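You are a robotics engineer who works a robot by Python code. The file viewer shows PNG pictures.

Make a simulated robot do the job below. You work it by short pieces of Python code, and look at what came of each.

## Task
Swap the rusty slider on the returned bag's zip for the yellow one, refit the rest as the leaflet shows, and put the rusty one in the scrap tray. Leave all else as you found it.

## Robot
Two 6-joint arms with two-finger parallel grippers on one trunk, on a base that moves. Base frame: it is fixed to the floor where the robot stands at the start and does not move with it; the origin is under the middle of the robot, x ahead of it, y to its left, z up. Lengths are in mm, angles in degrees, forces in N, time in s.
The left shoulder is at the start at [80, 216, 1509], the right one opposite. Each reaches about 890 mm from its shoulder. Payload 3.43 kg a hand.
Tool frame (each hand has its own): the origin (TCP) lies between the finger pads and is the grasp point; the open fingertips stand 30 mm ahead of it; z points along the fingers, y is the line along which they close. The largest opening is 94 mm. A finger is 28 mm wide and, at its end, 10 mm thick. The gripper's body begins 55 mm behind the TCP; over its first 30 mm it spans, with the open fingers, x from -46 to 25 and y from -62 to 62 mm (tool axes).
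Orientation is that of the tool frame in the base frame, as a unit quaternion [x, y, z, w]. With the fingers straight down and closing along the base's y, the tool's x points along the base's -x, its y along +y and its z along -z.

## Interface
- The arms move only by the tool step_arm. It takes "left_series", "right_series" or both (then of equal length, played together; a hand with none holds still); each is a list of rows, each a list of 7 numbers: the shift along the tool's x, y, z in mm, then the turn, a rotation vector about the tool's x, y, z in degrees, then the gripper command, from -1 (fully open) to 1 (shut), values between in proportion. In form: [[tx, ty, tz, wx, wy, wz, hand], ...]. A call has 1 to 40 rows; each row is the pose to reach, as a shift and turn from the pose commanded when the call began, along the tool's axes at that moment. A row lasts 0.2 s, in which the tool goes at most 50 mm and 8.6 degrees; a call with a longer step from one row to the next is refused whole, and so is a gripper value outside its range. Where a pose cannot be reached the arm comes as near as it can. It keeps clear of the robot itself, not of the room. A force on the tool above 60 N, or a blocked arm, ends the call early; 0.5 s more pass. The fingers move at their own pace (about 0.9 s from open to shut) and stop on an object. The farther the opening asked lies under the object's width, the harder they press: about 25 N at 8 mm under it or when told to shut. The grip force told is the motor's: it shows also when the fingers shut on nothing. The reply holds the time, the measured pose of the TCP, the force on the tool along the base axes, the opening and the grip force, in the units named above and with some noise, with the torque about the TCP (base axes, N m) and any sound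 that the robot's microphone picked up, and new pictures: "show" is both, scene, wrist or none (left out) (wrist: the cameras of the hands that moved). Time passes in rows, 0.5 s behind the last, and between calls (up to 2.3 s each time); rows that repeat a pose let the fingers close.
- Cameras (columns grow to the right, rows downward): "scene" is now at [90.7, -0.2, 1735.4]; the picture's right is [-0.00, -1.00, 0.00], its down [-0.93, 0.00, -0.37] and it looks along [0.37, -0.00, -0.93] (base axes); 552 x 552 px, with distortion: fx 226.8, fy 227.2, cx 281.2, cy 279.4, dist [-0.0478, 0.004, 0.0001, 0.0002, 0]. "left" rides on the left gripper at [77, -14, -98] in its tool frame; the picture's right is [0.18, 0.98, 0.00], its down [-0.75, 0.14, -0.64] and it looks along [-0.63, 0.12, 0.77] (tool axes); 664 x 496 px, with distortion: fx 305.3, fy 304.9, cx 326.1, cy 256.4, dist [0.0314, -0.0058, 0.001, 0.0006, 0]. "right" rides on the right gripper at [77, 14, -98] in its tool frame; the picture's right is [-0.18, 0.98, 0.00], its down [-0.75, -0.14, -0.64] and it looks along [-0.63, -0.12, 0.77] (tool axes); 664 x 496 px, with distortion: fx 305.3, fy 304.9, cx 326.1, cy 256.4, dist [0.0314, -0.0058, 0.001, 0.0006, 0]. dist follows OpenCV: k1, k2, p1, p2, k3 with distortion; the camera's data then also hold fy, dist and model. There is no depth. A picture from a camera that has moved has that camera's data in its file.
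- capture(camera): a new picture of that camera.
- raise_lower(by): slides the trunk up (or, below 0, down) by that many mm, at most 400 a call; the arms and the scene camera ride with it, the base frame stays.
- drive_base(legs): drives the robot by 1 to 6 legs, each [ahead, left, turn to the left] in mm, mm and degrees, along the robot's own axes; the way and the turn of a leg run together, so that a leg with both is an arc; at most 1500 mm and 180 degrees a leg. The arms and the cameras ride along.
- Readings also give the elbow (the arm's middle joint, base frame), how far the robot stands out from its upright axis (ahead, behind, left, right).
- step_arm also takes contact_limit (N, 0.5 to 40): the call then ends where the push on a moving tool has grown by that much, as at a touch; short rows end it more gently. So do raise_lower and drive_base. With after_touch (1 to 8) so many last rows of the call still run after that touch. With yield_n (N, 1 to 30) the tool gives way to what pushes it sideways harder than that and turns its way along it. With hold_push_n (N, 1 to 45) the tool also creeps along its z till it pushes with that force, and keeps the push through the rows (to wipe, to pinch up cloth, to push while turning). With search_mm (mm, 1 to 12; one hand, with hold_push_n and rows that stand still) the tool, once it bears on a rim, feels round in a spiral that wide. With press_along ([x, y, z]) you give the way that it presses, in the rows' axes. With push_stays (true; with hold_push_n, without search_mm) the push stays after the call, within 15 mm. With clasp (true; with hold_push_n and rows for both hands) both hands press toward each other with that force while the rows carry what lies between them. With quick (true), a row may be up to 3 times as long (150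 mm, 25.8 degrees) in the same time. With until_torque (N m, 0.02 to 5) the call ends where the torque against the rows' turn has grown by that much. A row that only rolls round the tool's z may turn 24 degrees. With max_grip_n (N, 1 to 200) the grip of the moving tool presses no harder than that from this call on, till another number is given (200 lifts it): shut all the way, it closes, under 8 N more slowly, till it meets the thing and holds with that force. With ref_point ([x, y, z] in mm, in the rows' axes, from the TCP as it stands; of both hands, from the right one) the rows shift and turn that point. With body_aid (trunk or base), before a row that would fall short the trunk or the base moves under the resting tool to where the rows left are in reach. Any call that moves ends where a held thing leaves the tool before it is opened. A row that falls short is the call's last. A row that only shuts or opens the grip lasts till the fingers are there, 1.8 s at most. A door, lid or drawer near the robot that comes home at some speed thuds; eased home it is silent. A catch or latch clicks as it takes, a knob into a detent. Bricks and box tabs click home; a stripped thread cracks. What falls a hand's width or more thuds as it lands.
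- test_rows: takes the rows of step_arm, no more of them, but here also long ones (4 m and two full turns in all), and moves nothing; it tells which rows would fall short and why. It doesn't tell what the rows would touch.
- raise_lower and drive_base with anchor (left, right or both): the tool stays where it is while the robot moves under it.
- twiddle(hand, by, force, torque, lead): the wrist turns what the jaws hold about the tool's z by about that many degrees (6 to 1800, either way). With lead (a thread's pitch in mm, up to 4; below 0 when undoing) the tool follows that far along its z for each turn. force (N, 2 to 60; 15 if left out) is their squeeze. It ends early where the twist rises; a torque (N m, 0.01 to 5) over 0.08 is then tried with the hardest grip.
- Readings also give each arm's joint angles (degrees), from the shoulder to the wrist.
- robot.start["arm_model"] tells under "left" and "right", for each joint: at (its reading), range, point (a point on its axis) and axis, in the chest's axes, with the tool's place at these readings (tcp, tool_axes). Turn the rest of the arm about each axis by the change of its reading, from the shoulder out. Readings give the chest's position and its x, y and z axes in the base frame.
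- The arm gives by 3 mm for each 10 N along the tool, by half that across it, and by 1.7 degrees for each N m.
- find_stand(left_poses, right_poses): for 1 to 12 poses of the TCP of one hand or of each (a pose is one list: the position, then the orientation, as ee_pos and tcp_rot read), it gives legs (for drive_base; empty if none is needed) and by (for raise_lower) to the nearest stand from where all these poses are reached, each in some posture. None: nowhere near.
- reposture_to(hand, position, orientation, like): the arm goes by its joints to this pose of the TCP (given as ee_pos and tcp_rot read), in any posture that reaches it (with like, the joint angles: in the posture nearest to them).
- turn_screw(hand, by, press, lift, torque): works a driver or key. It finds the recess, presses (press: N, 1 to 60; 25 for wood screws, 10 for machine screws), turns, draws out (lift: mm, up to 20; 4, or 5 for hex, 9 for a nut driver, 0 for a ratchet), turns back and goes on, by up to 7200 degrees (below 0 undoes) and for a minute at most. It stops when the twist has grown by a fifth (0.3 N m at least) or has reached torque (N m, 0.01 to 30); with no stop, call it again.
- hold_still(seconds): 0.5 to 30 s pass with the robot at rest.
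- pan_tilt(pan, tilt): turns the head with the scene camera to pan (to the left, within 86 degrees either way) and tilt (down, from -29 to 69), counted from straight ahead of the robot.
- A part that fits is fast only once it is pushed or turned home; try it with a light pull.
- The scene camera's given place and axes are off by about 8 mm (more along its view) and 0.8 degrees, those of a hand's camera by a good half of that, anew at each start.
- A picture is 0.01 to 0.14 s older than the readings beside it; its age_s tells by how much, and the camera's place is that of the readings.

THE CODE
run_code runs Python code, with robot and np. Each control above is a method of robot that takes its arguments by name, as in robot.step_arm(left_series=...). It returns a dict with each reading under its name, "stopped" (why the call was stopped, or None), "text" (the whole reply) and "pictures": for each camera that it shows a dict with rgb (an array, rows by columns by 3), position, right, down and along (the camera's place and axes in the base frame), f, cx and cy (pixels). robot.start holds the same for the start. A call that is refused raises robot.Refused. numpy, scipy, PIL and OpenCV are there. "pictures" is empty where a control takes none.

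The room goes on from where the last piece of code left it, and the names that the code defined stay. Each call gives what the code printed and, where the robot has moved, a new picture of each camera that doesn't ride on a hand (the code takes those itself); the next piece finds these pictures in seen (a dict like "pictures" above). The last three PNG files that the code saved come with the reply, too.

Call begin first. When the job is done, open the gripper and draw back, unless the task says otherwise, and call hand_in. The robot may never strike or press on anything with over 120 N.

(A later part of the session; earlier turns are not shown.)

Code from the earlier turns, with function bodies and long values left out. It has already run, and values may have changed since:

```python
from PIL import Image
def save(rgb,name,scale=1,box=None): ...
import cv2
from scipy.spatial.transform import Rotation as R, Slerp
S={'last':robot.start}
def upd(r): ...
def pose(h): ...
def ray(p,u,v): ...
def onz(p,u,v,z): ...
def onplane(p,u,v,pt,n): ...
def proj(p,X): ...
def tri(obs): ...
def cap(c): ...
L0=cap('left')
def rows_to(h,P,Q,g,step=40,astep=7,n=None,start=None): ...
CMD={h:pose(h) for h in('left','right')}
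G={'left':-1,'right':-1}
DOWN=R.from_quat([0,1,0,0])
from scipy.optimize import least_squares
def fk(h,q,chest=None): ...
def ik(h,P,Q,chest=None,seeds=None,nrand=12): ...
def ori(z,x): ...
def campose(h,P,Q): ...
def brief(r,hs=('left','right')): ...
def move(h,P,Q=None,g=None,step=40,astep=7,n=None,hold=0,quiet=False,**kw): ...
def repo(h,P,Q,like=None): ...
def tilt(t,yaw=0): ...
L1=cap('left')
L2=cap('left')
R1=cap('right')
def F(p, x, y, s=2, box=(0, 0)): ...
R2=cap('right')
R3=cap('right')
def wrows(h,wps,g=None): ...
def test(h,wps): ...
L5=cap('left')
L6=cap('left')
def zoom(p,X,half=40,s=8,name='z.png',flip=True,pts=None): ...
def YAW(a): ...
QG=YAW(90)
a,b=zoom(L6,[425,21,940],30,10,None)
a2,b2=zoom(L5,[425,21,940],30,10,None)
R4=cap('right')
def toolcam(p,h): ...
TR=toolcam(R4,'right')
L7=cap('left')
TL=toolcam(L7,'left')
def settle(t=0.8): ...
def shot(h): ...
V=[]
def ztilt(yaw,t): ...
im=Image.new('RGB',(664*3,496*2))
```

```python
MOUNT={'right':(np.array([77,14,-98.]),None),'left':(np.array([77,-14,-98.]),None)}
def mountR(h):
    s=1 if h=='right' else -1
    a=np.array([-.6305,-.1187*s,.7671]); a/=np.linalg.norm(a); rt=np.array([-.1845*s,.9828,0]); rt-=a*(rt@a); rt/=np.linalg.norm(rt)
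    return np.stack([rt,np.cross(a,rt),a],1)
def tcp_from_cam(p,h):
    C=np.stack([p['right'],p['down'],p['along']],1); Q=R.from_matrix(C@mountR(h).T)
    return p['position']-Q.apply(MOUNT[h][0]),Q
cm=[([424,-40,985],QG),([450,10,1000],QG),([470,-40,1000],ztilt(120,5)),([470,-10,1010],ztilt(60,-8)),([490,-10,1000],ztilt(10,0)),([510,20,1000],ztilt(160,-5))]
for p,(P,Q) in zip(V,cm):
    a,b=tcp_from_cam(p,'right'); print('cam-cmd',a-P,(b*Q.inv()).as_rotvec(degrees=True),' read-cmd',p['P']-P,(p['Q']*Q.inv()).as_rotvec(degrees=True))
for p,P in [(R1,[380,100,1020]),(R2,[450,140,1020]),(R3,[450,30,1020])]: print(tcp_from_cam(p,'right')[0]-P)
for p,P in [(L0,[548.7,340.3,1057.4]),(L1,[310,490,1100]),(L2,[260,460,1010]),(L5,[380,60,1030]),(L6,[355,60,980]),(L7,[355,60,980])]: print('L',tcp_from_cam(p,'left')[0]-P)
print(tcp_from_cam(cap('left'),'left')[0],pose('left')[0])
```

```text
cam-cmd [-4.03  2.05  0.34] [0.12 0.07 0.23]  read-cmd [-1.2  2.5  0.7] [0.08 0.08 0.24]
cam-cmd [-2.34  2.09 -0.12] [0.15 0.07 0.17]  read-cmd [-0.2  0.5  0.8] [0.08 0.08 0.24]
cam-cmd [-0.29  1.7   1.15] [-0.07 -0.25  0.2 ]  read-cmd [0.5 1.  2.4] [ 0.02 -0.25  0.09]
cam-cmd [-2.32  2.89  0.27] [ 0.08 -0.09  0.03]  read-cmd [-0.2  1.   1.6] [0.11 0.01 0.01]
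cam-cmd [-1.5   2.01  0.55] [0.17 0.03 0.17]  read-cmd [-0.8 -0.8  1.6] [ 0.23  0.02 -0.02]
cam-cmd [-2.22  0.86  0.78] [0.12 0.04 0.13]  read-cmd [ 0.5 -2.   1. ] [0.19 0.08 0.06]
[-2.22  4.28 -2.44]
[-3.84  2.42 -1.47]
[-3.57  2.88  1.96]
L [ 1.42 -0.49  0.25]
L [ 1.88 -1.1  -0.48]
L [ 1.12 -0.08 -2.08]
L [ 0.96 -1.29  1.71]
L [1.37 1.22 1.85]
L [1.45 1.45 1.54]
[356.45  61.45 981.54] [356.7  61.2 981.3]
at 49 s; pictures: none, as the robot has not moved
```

```python
def blob(p,X,col,half=35,ret=False):
    u,v=proj(p,X)[0]
    if not(5<u<659 and 5<v<491): return None
    img=p['rgb'].astype(float); r,g,b=img[...,0],img[...,1],img[...,2]; s=r+g+b+20
    if col=='red': m=((r-np.maximum(g,b))/s>0.13)&(np.abs(g-b)/s<0.09)
    if col=='yel': m=((np.minimum(r,g)-b)/s>0.17)&(r>g*.98)&(g>r*.6)
    if col=='blue': m=((b-r)/s>0.24)&((b-g)/s>0.17)
    if col=='rust': m=((r-g)/s>0.10)&((g-b)/s>0.02)
    w=np.zeros_like(m); w[max(0,int(v-half)):int(v+half),max(0,int(u-half)):int(u+half)]=1
    n,lab,st,cen=cv2.connectedComponentsWithStats((m&w).astype(np.uint8))
    if n<2: return None
    k=1+np.argmax(st[1:,4]); pts=np.argwhere(lab==k)[:,::-1].astype(np.int32)
    hull=cv2.convexHull(pts); M=cv2.moments(hull)
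    if M['m00']<8: return None
    if ret: return lab==k
    return M['m10']/M['m00'],M['m01']/M['m00'],M['m00']
RV=[R1,R2,R3]+V
for i,p in enumerate(RV): print(i,blob(p,[425,21,942],'red'),blob(p,[653,-85,820],'yel'),blob(p,[424,160,958],'blue'))
im=Image.new('RGB',(500*4,500*2)); BX=[]
for k,i in enumerate([0,1,2,3,4,5,6,7]):
    a,b=zoom(RV[i],[424,12,850],50,5,None); im.paste(a,(500*(k%4),500*(k//4))); BX.append(b[:2])
im.save('r.png'); print(BX)
```

```text
0 None (239.5, 324.7583333333333, 40.0) (427.68362573099415, 235.86315789473684, 285.0)
1 (123.77717658632562, 169.1708476799475, 1016.5) None (354.7211606510969, 137.3729653220099, 471.0)
2 (301.8682882882882, 135.18972972972972, 925.0) (269.79761904761904, 286.23214285714283, 56.0) (592.4549781077479, 89.05558728345706, 875.5)
3 (337.49797398165913, 282.33866496054594, 781.5) (27.05184331797235, 116.4500768049155, 434.0) None
4 (371.94923179692717, 194.4326987307949, 998.0) (19.173871277617675, 28.516810758885686, 520.5) None
5 (354.75683291067907, 265.8794026486334, 591.5) None None
6 (418.72253968253966, 183.03661375661372, 787.5) (148.86358635863584, 203.79097909790977, 151.5) None
7 (400.8118370982107, 44.14047445550967, 2058.5) (263.5442561205273, 264.42184557438793, 88.5) None
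8 (386.55023923444975, 290.87533227006907, 627.0) None None
[(372, 253), (445, 319), (317, 347), (280, 248), (256, 321), (259, 259), (225, 308), (256, 419)]
at 49 s; pictures: r.png
```

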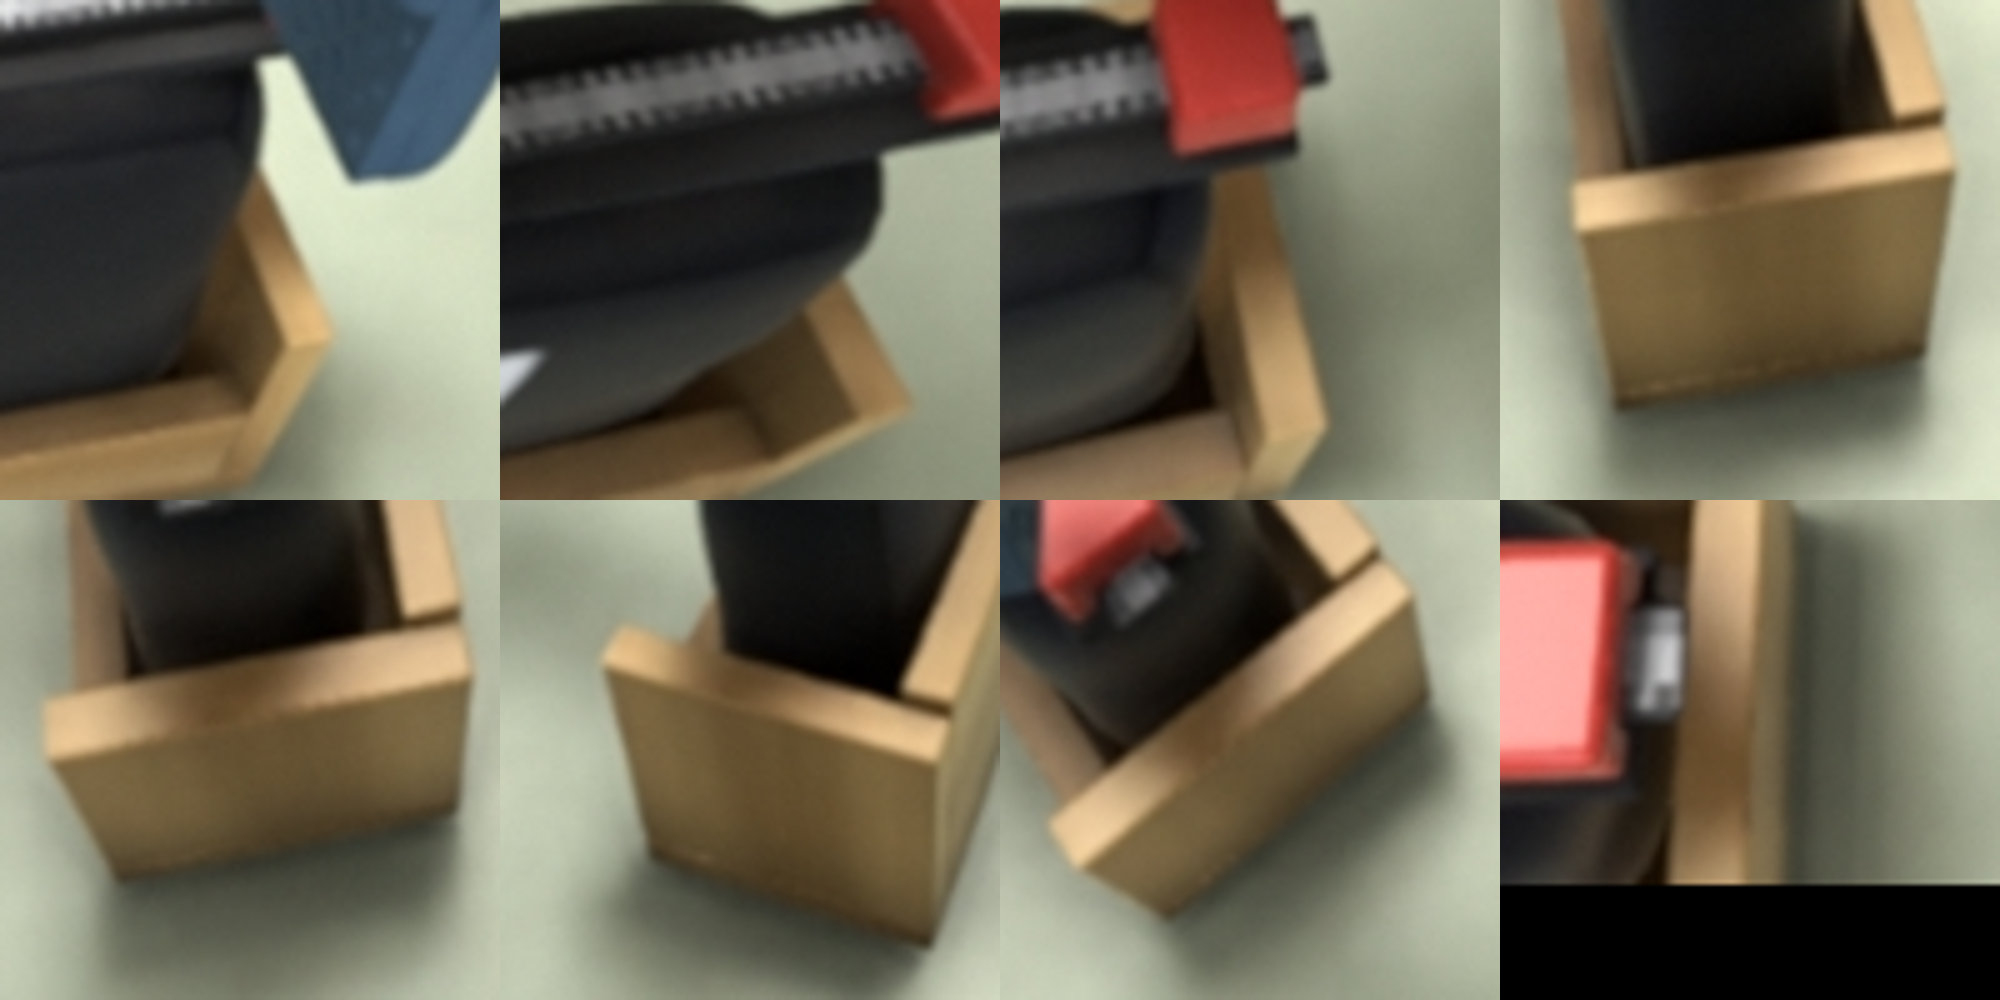

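```python
obs=[]
man={0:{'A':(333,338)},1:{'A':(415,405)},2:{'A':(327,425)},3:{'A':(77,233),'B':(455,170),'C':(117,410),'D':(425,353)},4:{'A':(47,260),'B':(472,177),'C':(118,383),'D':(457,310)},5:{'A':(103,163),'B':(438,265),'C':(152,358),'D':(432,446)},6:{'A':(80,370),'B':(412,95),'C':(168,421),'D':(430,200)}}
for i,d in man.items():
    for k,(x,y) in d.items(): _,u,v=F(None,x,y,5,BX[i]); obs.append((i,k,u,v))
for i,p in enumerate(RV):
    for k,X,ok in(('red',[425,21,942],[1,2,3,4,5,7,8]),('yel',[653,-85,820],[0,2,3,6,7]),('blue',[424,160,958],[1,2])):
        if i in ok: b=blob(p,X,k); obs.append((i,k,b[0],b[1]))
X0={'A':[398,10,868],'B':[452,10,868],'C':[398,10,795],'D':[452,10,795],'red':[425,21,942],'yel':[653,-85,820],'blue':[424,160,958]}
def camfrom(p,P,Q,m,h='right'):
    C=Q.as_matrix()@R.from_rotvec(m[3:],degrees=True).as_matrix()@mountR(h); q=dict(p)
    q['position']=P+Q.apply(MOUNT[h][0]+m[:3]); q['right'],q['down'],q['along']=C.T; return q
def BA(poses,obs,X0,h='right',views=RV):
    ks=[k for k in X0 if sum(o[1]==k and o[0] in poses for o in obs)>1]
    def f(x):
        cs={i:camfrom(views[i],*poses[i],x[:6],h) for i in poses}
        res=[proj(cs[i],x[6+3*ks.index(k):9+3*ks.index(k)])[0]-(u,v) for i,k,u,v in obs if i in poses and k in ks]
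        return np.r_[np.ravel(res),x[:3]/5*.5,x[3:6]/.5*.5]
    r=least_squares(f,np.r_[np.zeros(6),np.ravel([X0[k] for k in ks])].astype(float))
    print('rms',np.sqrt(np.mean(r.fun[:-6]**2)),'mount',r.x[:6]); print({k:r.x[6+3*i:9+3*i].round(1).tolist() for i,k in enumerate(ks)})
    return r
r1=BA({i:tcp_from_cam(p,'right') for i,p in enumerate(RV)},obs,X0)
r2=BA({i:tcp_from_cam(p,'right') for i,p in enumerate(RV) if i>2},obs,X0)
r3=BA({i:(p['P'],p['Q']) for i,p in enumerate(RV) if i>2},obs,X0)
r4=BA({i:(np.array(cm[i-3][0],float),cm[i-3][1]) for i,p in enumerate(RV) if i>2},obs,X0)
```

```text
rms 0.7374803033269242 mount [ 1.46  0.97 -1.73  0.54 -0.42 -0.19]
{'A': [397.4, 9.8, 873.3], 'B': [458.9, 12.4, 869.1], 'C': [397.6, 11.2, 802.2], 'D': [458.7, 11.6, 803.8], 'red': [424.5, 22.6, 945.2], 'yel': [651.7, -84.0, 828.6], 'blue': [423.5, 160.4, 961.9]}
rms 0.6543943997791469 mount [ 0.84 -0.8   1.21 -0.06 -0.33 -0.1 ]
{'A': [396.1, 11.5, 867.4], 'B': [458.4, 12.5, 865.9], 'C': [396.4, 11.7, 798.6], 'D': [457.6, 11.9, 799.7], 'red': [425.0, 22.6, 942.7], 'yel': [650.8, -84.1, 823.1]}
rms 0.6471463166927233 mount [-1.32  0.11  1.36 -0.07 -0.13  0.5 ]
{'A': [399.3, 9.6, 873.9], 'B': [460.0, 10.0, 872.1], 'C': [399.5, 9.6, 806.9], 'D': [459.1, 9.3, 807.5], 'red': [427.5, 21.0, 945.5], 'yel': [644.8, -86.0, 832.0]}
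rms 0.5277360320711495 mount [ 1.59  1.32 -1.39  0.82 -0.72 -0.7 ]
{'A': [400.1, 6.5, 877.2], 'B': [460.4, 8.0, 876.5], 'C': [401.5, 6.3, 812.8], 'D': [460.3, 7.0, 814.6], 'red': [426.6, 20.1, 946.6], 'yel': [651.4, -84.4, 834.2]}
at 49 s; pictures: none, as the robot has not moved
```

```python
for P,Q in [([340,50,960],tilt(45,-28)),([335,55,955],tilt(48,-30)),([345,50,950],tilt(50,-28))]:
    print(campose('left',P,Q)); test('left',[(P,Q)])
r=move('left',[340,52,955],tilt(47,-28),contact_limit=5)
r=move('right',[470,10,1005],QG,quiet=True)
G['right']=0.3
r=move('right',[426,20,995],QG,hold=4); settle()
def both(X=[425,21,950],hl=(90,60),hr=(90,70),s=6):
    l=shot('left'); r=shot('right')
    zoom(l,X,hl,s,'l.png'); zoom(r,X,hr,s,'r.png'); return l,r
l,rr=both()
```

```text
(array([224.17,  95.73, 974.85]), array([ 0.93, -0.36, -0.1 ]))
every row is in reach
(array([220.31, 105.05, 963.35]), array([ 0.92, -0.39, -0.05]))
every row is in reach
(array([228.44,  96.12, 954.01]), array([ 0.93, -0.36, -0.01]))
every row is in reach
t=50.8 stopped=None
 left: p=[341.1, 53.3, 956.6] q=[0.221, 0.891, -0.093, 0.386] F=[0.0, -1.0, -1.3] T=[-0.03, -0.01, -0.04] open=93.9 gf=0.1 j=[-36.1, -30.2, 0.0, 112.2, -10.8, -36.0, 14.2] 
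  left joints allow a turn about the tool's z of: [180.0, -160.0]
t=54.8 stopped=None
 right: p=[424.5, 19.0, 994.3] q=[0.708, -0.707, 0.002, 0.001] F=[0.6, -1.0, -0.3] T=[0.0, 0.0, 0.02] open=32.8 gf=0.1 j=[-34.4, 10.1, 0.0, 94.1, -0.2, -104.3, -55.7] 
  right joints allow a turn about the tool's z of: [220.0, -110.0]
l.png box (247, 183) scale 6
r.png box (250, 226) scale 6
at 56 s; pictures: scene, l.png, r.png
```

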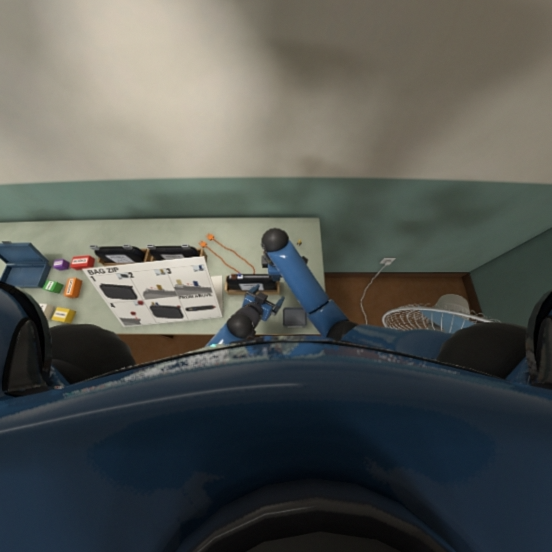

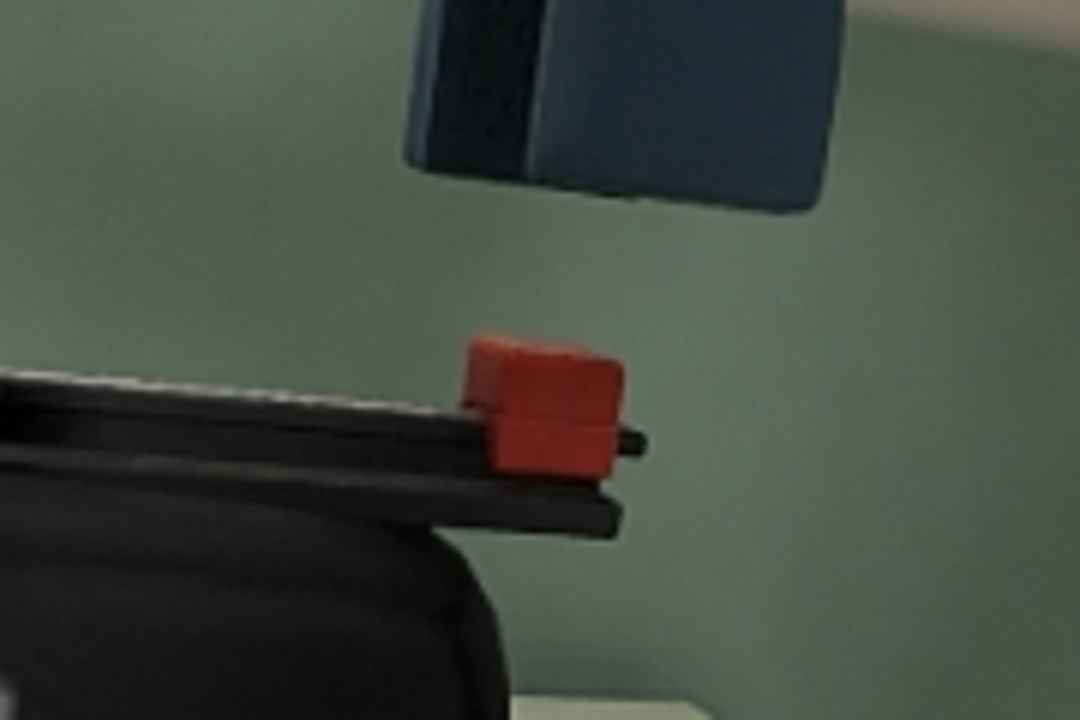

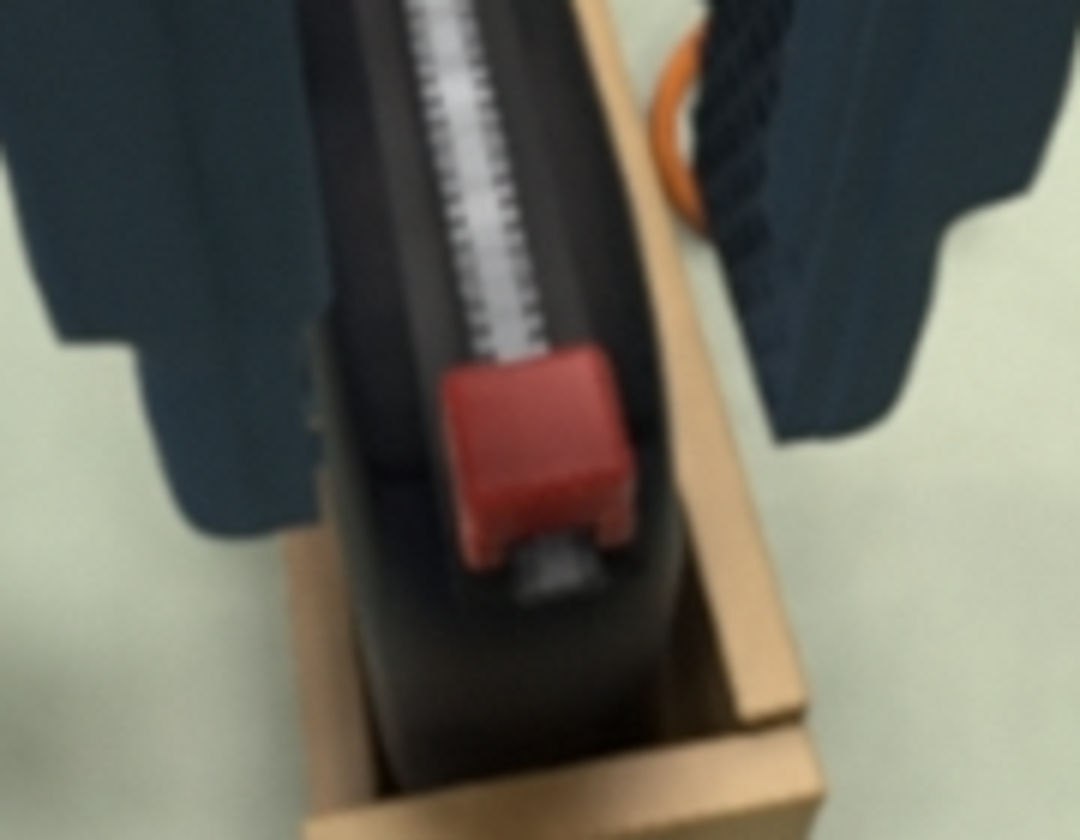

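```python
REF={'red_on':(l,rr)}
r=move('right',[426,23,969],QG,contact_limit=4); settle()
l,rr=both()
```

```text
t=57.0 stopped=None
 right: p=[426.6, 23.4, 970.7] q=[0.708, -0.706, 0.002, 0.001] F=[-0.4, 0.5, 0.1] T=[0.01, -0.03, 0.01] open=32.8 gf=0.0 j=[-34.7, 10.2, 0.0, 89.8, -0.2, -100.0, -55.4] 
  right joints allow a turn about the tool's z of: [220.0, -110.0]
l.png box (247, 183) scale 6
r.png box (248, 207) scale 6
at 58 s; pictures: scene, l.png, r.png
```

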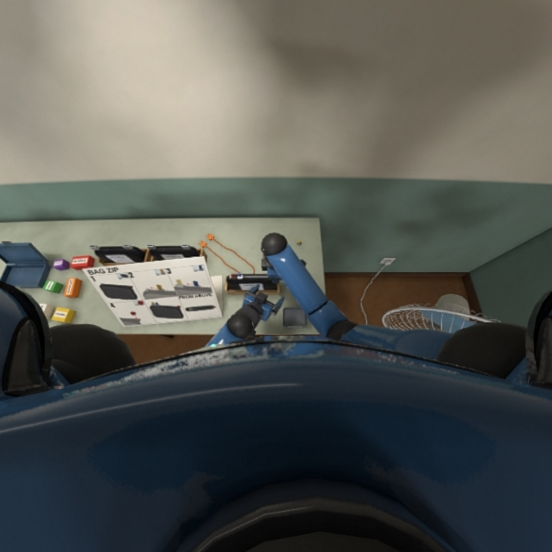

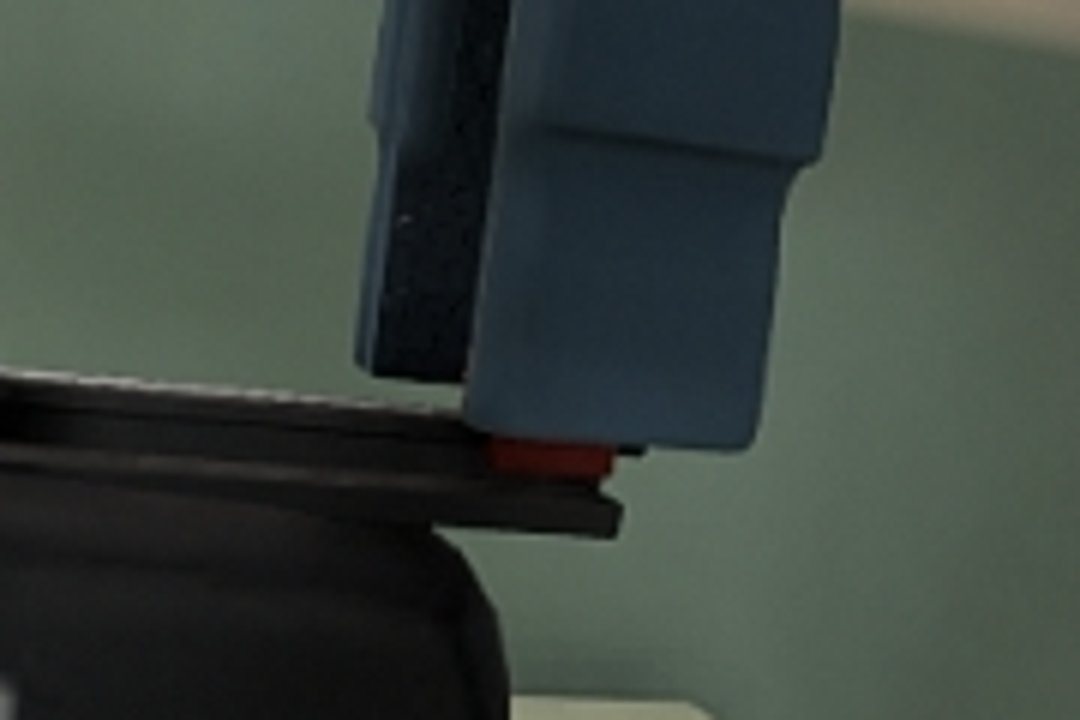

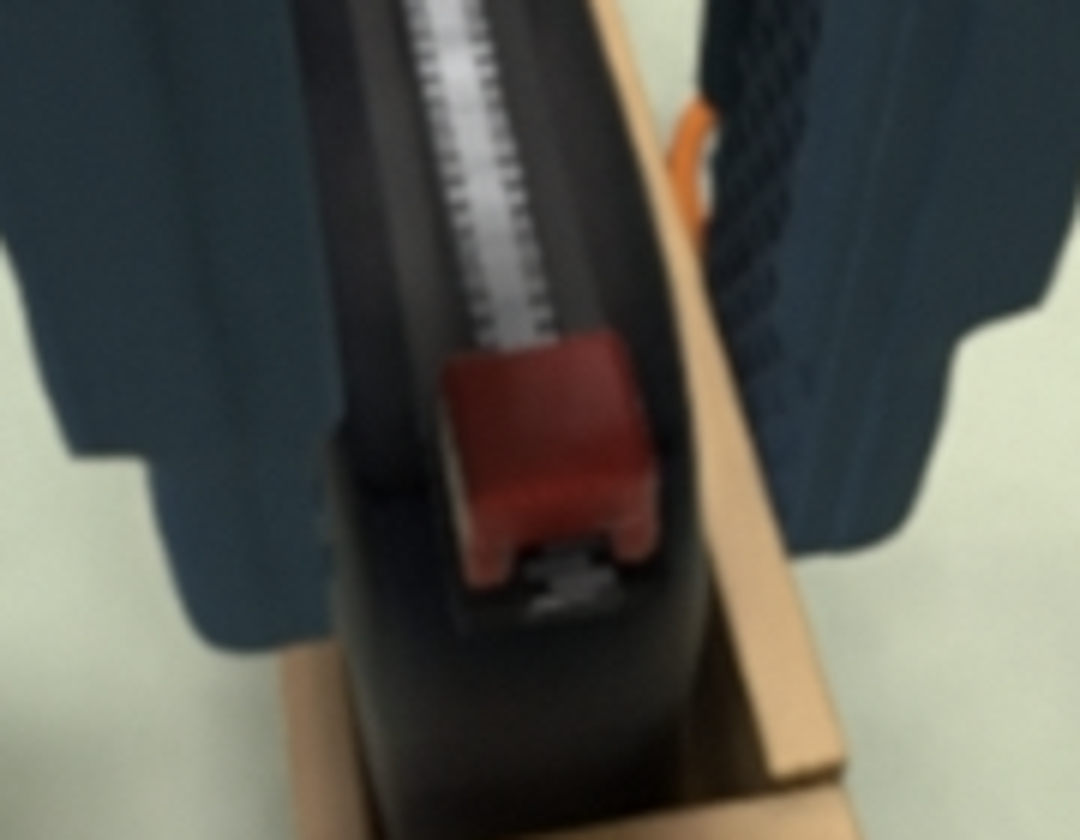

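```python
r=move('right',[426,23,967.5],QG,quiet=True)
def grip(h,g,n=5,**kw):
    G[h]=g; r=upd(robot.step_arm(**{h+'_series':[[0,0,0,0,0,0,g]]*n},**kw)); brief(r,(h,)); return r
r=grip('right',1,6)
r=settle(); print(r['right_force'],r['right_wrist_torque'],r['right_ee_pos'],r['right_opening'])
l,rr=both(); REF['red_gripped']=(l,rr)
```

```text
t=60.2 stopped=None
 right: p=[426.9, 22.8, 970.1] q=[0.708, -0.707, 0.002, 0.001] F=[0.8, -0.4, 0.5] T=[-0.03, -0.02, -0.02] open=14.1 gf=24.6 j=[-34.7, 10.2, 0.0, 89.2, -0.2, -99.5, -55.4] 
  right joints allow a turn about the tool's z of: [220.0, -110.0] | heard: pop
[1.0, -0.5, -0.5] [0.01, -0.02, 0.02] [426.8, 22.8, 970.1] 14.1
l.png box (247, 183) scale 6
r.png box (248, 203) scale 6
at 61 s; pictures: scene, l.png, r.png
```

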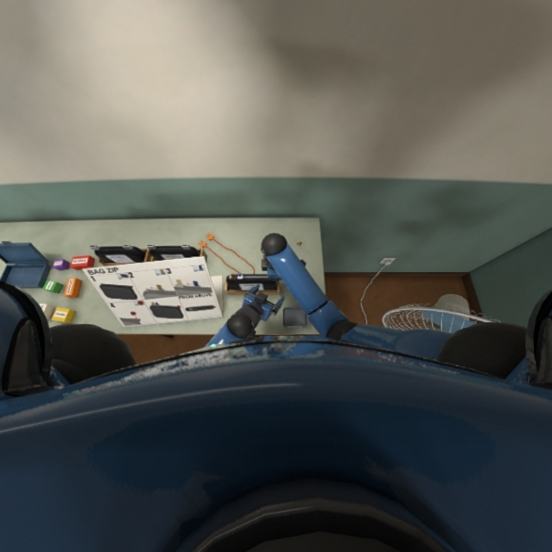

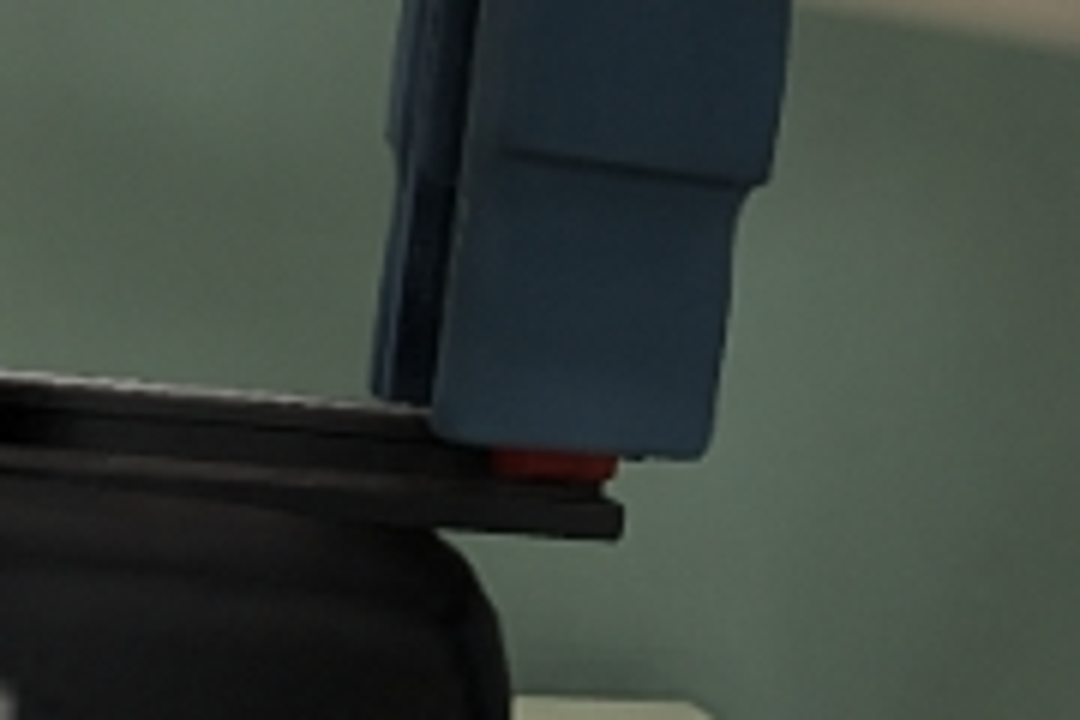

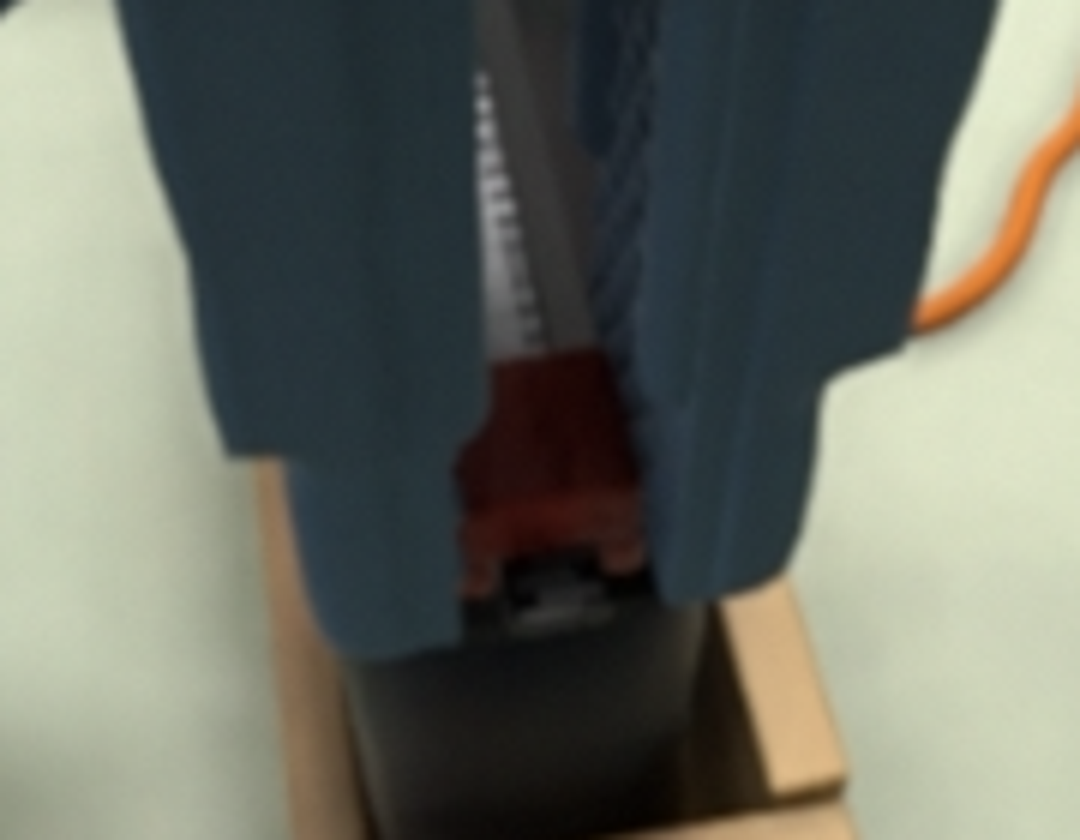

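```python
r=move('right',[426,23,971.5],QG,n=4,hold=3,contact_limit=10)
l,rr=both()
```

```text
t=62.6 stopped=None
 right: p=[424.6, 22.2, 973.7] q=[0.708, -0.707, 0.002, 0.001] F=[0.3, 0.3, 0.9] T=[0.0, 0.02, -0.01] open=14.1 gf=24.6 j=[-34.8, 10.1, 0.0, 90.0, -0.2, -100.2, -55.3] 
  right joints allow a turn about the tool's z of: [220.0, -110.0]
l.png box (247, 183) scale 6
r.png box (249, 208) scale 6
at 63 s; pictures: scene, l.png, r.png
```

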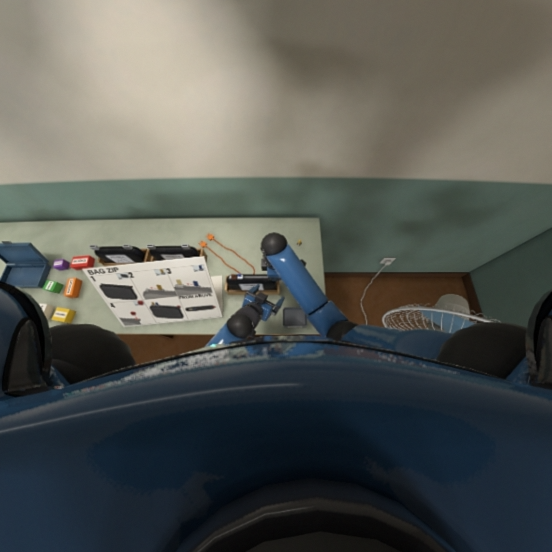

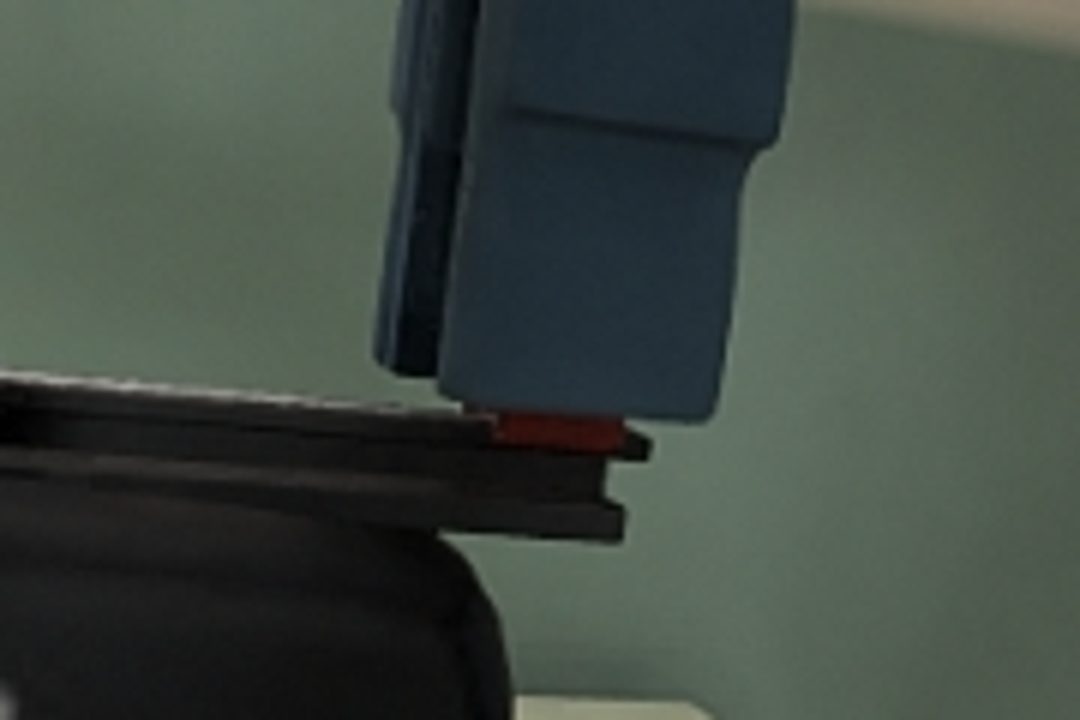

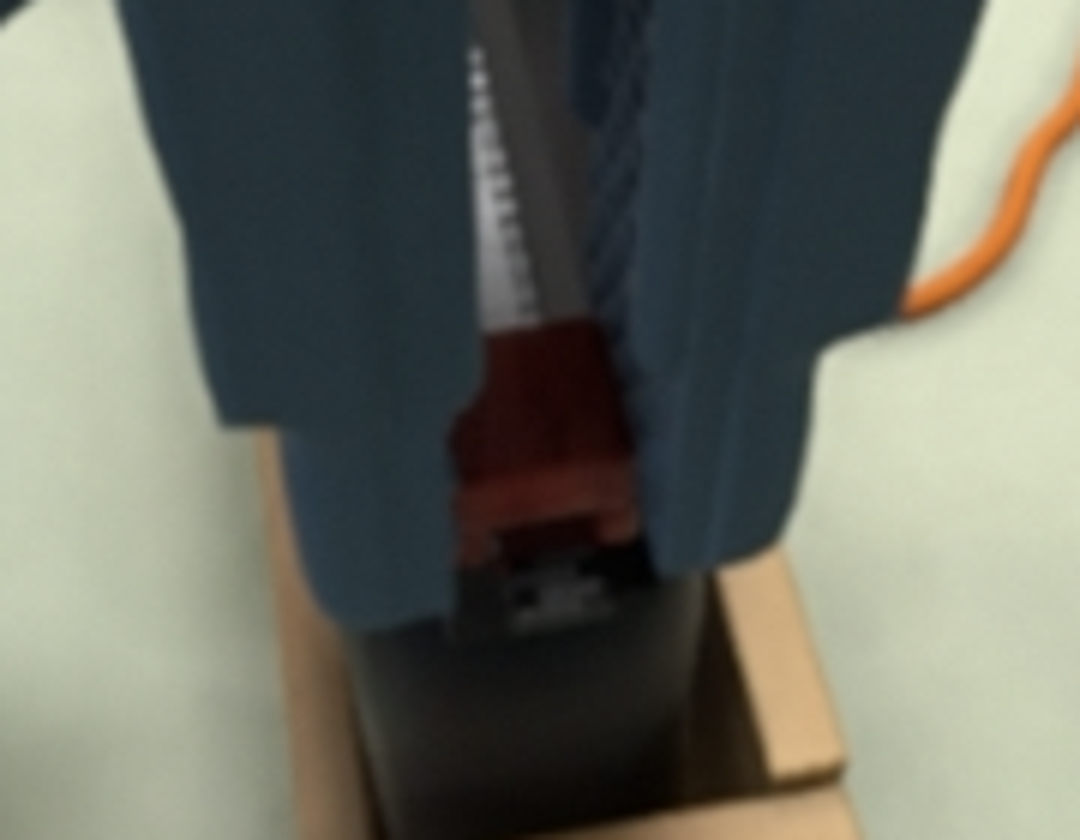

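```python
REF['red_4']=(l,rr)
r=move('right',[426,23,979.5],QG,n=4,hold=2,contact_limit=6,quiet=True)
l,rr=both(); REF['red_12']=(l,rr)
r=move('right',[426,-15,985],QG,hold=2)
l2=shot('left'); r2=shot('right'); REF['bare']=(l2,r2)
a,b=zoom(l2,[425,21,945],(50,35),10,None); a2,b2=zoom(r2,[425,21,945],(35,35),10,None)
im=Image.new('RGB',(1700,700)); im.paste(a,(0,0)); im.paste(a2,(1000,0)); im.save('z.png')
```

```text
l.png box (247, 183) scale 6
r.png box (250, 222) scale 6
t=65.2 stopped=None
 right: p=[424.2, -15.1, 989.3] q=[0.708, -0.706, 0.001, 0.001] F=[0.7, -0.1, 0.1] T=[-0.05, 0.01, -0.01] open=14.1 gf=24.7 j=[-30.4, 7.1, 0.0, 96.7, -0.1, -103.8, -59.7] 
  right joints allow a turn about the tool's z of: [230.0, -110.0]
at 65 s; pictures: scene, l.png, r.png, z.png
```

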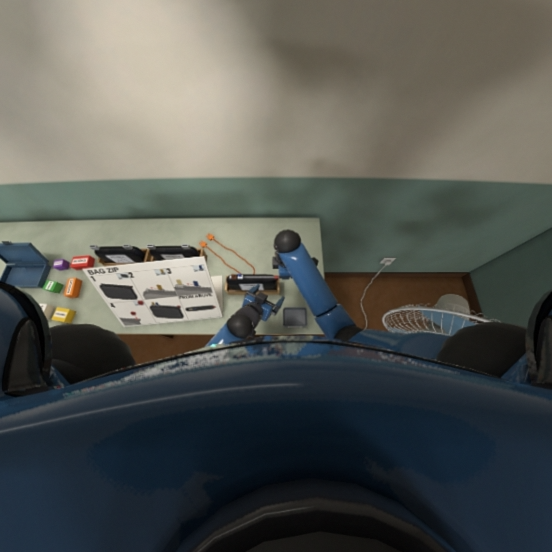

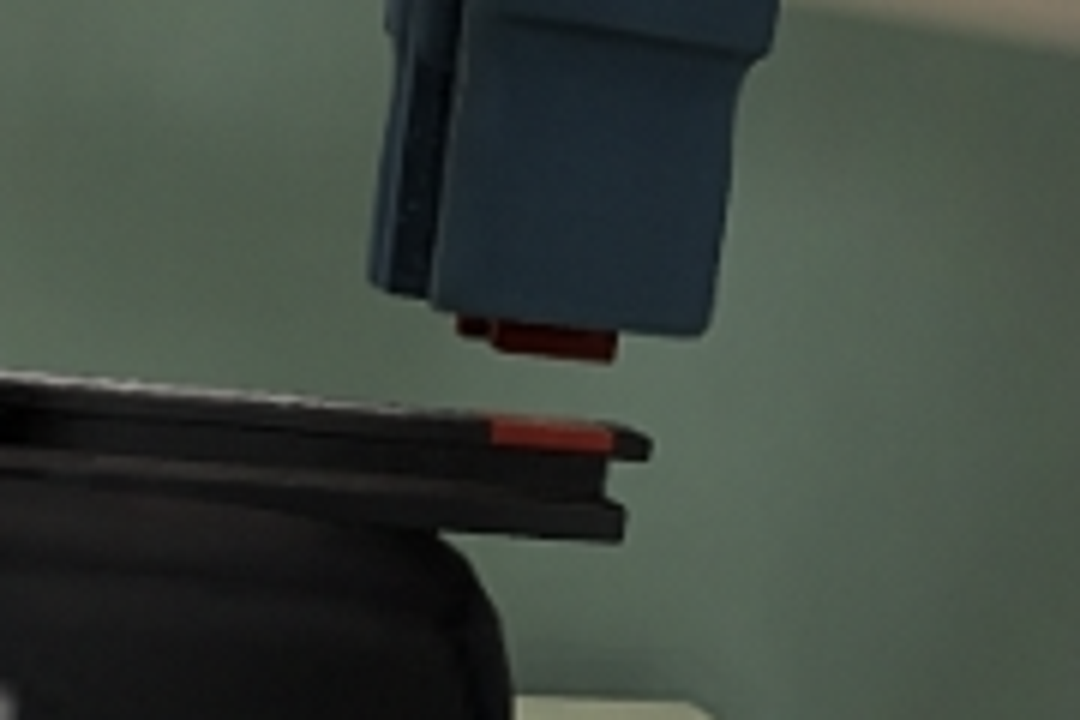

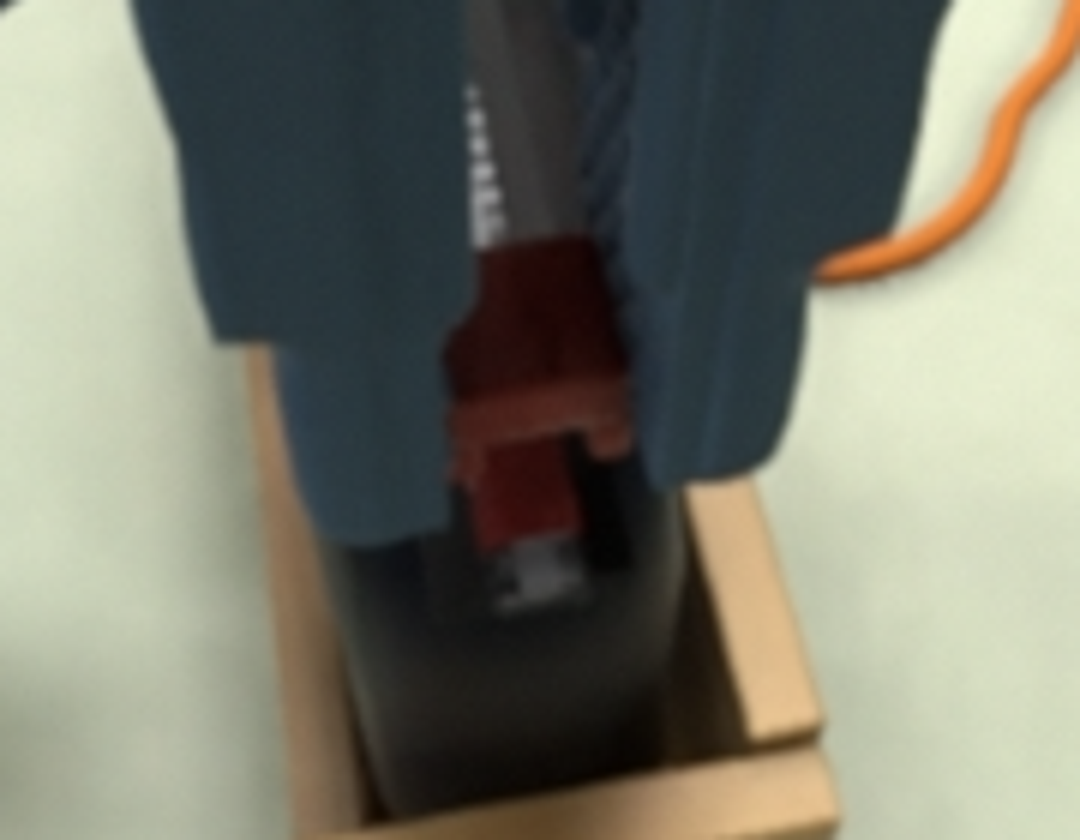

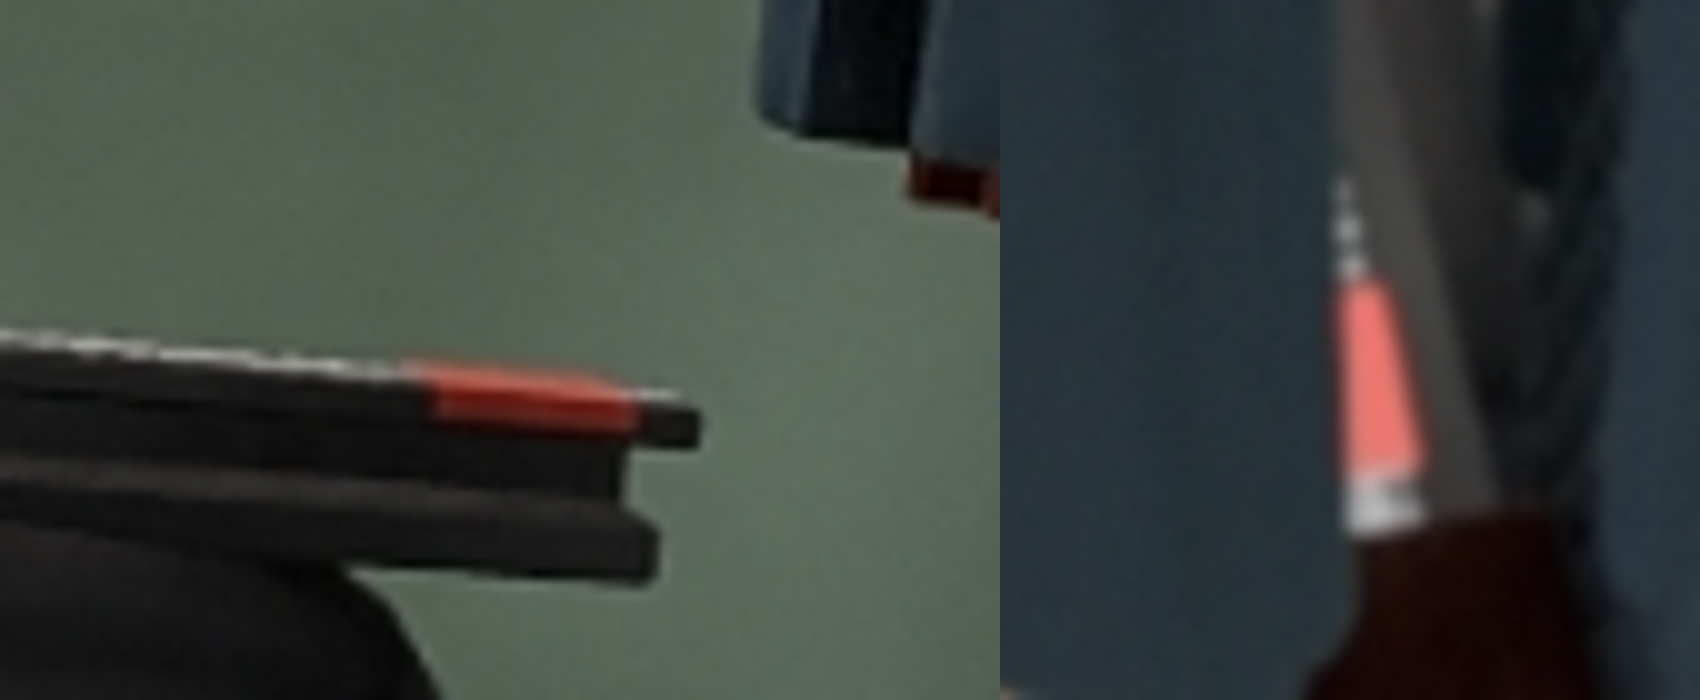

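```python
test('right',[([505,-85,985],QG),([505,-85,825],QG)])
r=move('right',[505,-85,985],QG,quiet=True)
r=move('right',[505,-85,862],QG,hold=2)
def touch(h,d,lim=3,step=1.0,**kw):
    p0,Q=CMD[h]; d=np.array(d,float); n=int(np.ceil(np.linalg.norm(d)/step))
    rows=rows_to(h,p0+d,Q,G[h],n=n)
    r=upd(robot.step_arm(**{h+'_series':rows},contact_limit=lim,**kw)); brief(r,(h,))
    if r['stopped']: CMD[h]=(pose(h)[0],Q)
    else: CMD[h]=(p0+d,Q)
    return r
r=touch('right',[0,0,-38],3)
print(r['text'])
rr=shot('right'); save(rr['rgb'][::-1,::-1],'r.png',2)
```

```text
every row is in reach
t=67.7 stopped=None
 right: p=[507.5, -84.1, 862.6] q=[-0.707, 0.707, -0.001, 0.0] F=[0.0, 0.9, 0.1] T=[0.03, 0.02, -0.01] open=14.1 gf=25.5 j=[-17.2, 17.6, 0.0, 59.6, -0.1, -77.2, -72.9] 
  right joints allow a turn about the tool's z of: [240.0, -100.0]
t=74.5 stopped=stopped in row 31 (right hand): the force on the tool changed by as much as was asked; the commanded pose now lies on the row's line, as far along as the tool got
 right: p=[504.0, -84.5, 834.1] q=[-0.707, 0.707, -0.001, -0.001] F=[-0.2, -0.1, 2.3] T=[-0.04, 0.02, 0.0] open=14.1 gf=25.0 j=[-17.2, 19.8, 0.0, 50.7, -0.1, -70.5, -72.8] 
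  right joints allow a turn about the tool's z of: [240.0, -100.0] | stopped in row 31 (right hand): the force on the tool changed by as much as was asked; the commanded pose now lies on the row's line, as far along as the tool got
clock: 74.5
left_ee_pos: [340.3, 52.6, 957.1]
left_tcp_rot: [0.221, 0.89, -0.093, 0.387]
left_force: [-0.1, 0.7, -0.1]
left_wrist_torque: [0.0, 0.05, -0.04]
left_opening: 93.9
left_gripper_force: 0.1
left_joint angles: [-36.1, -30.2, 0.0, 112.2, -10.8, -36.0, 14.3]
left_elbow: [-40.1, 303.7, 1176.8]
right_ee_pos: [504.0, -84.5, 834.1]
right_tcp_rot: [-0.707, 0.707, -0.001, -0.001]
right_force: [-0.2, -0.1, 2.3]
right_wrist_torque: [-0.04, 0.02, 0.0]
right_opening: 14.1
right_gripper_force: 25.0
right_joint angles: [-17.2, 19.8, 0.0, 50.7, -0.1, -70.5, -72.8]
right_elbow: [230.0, -168.2, 1177.6]
right joints allow a turn about the tool's z of: [240.0, -100.0]
trunk travel left (down, up): [-840.0, 0.0]
robot x, y, heading: [-3.0, 2.0, -0.2]
stands out: [553.0, 332.0, 377.0, 304.0]
chest position: [0.1, 0.2, 1508.1]
chest axes: [[1.0, -0.0001, 0.0], [0.0001, 1.0, 0.0], [0.0, 0.0, 1.0]]
head pan, tilt: [-0.1, 68.3]
stopped in row 31 (right hand): the force on the tool changed by as much as was asked; the commanded pose now lies on the row's line, as far along as the tool got
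at 74 s; pictures: scene, r.png
```

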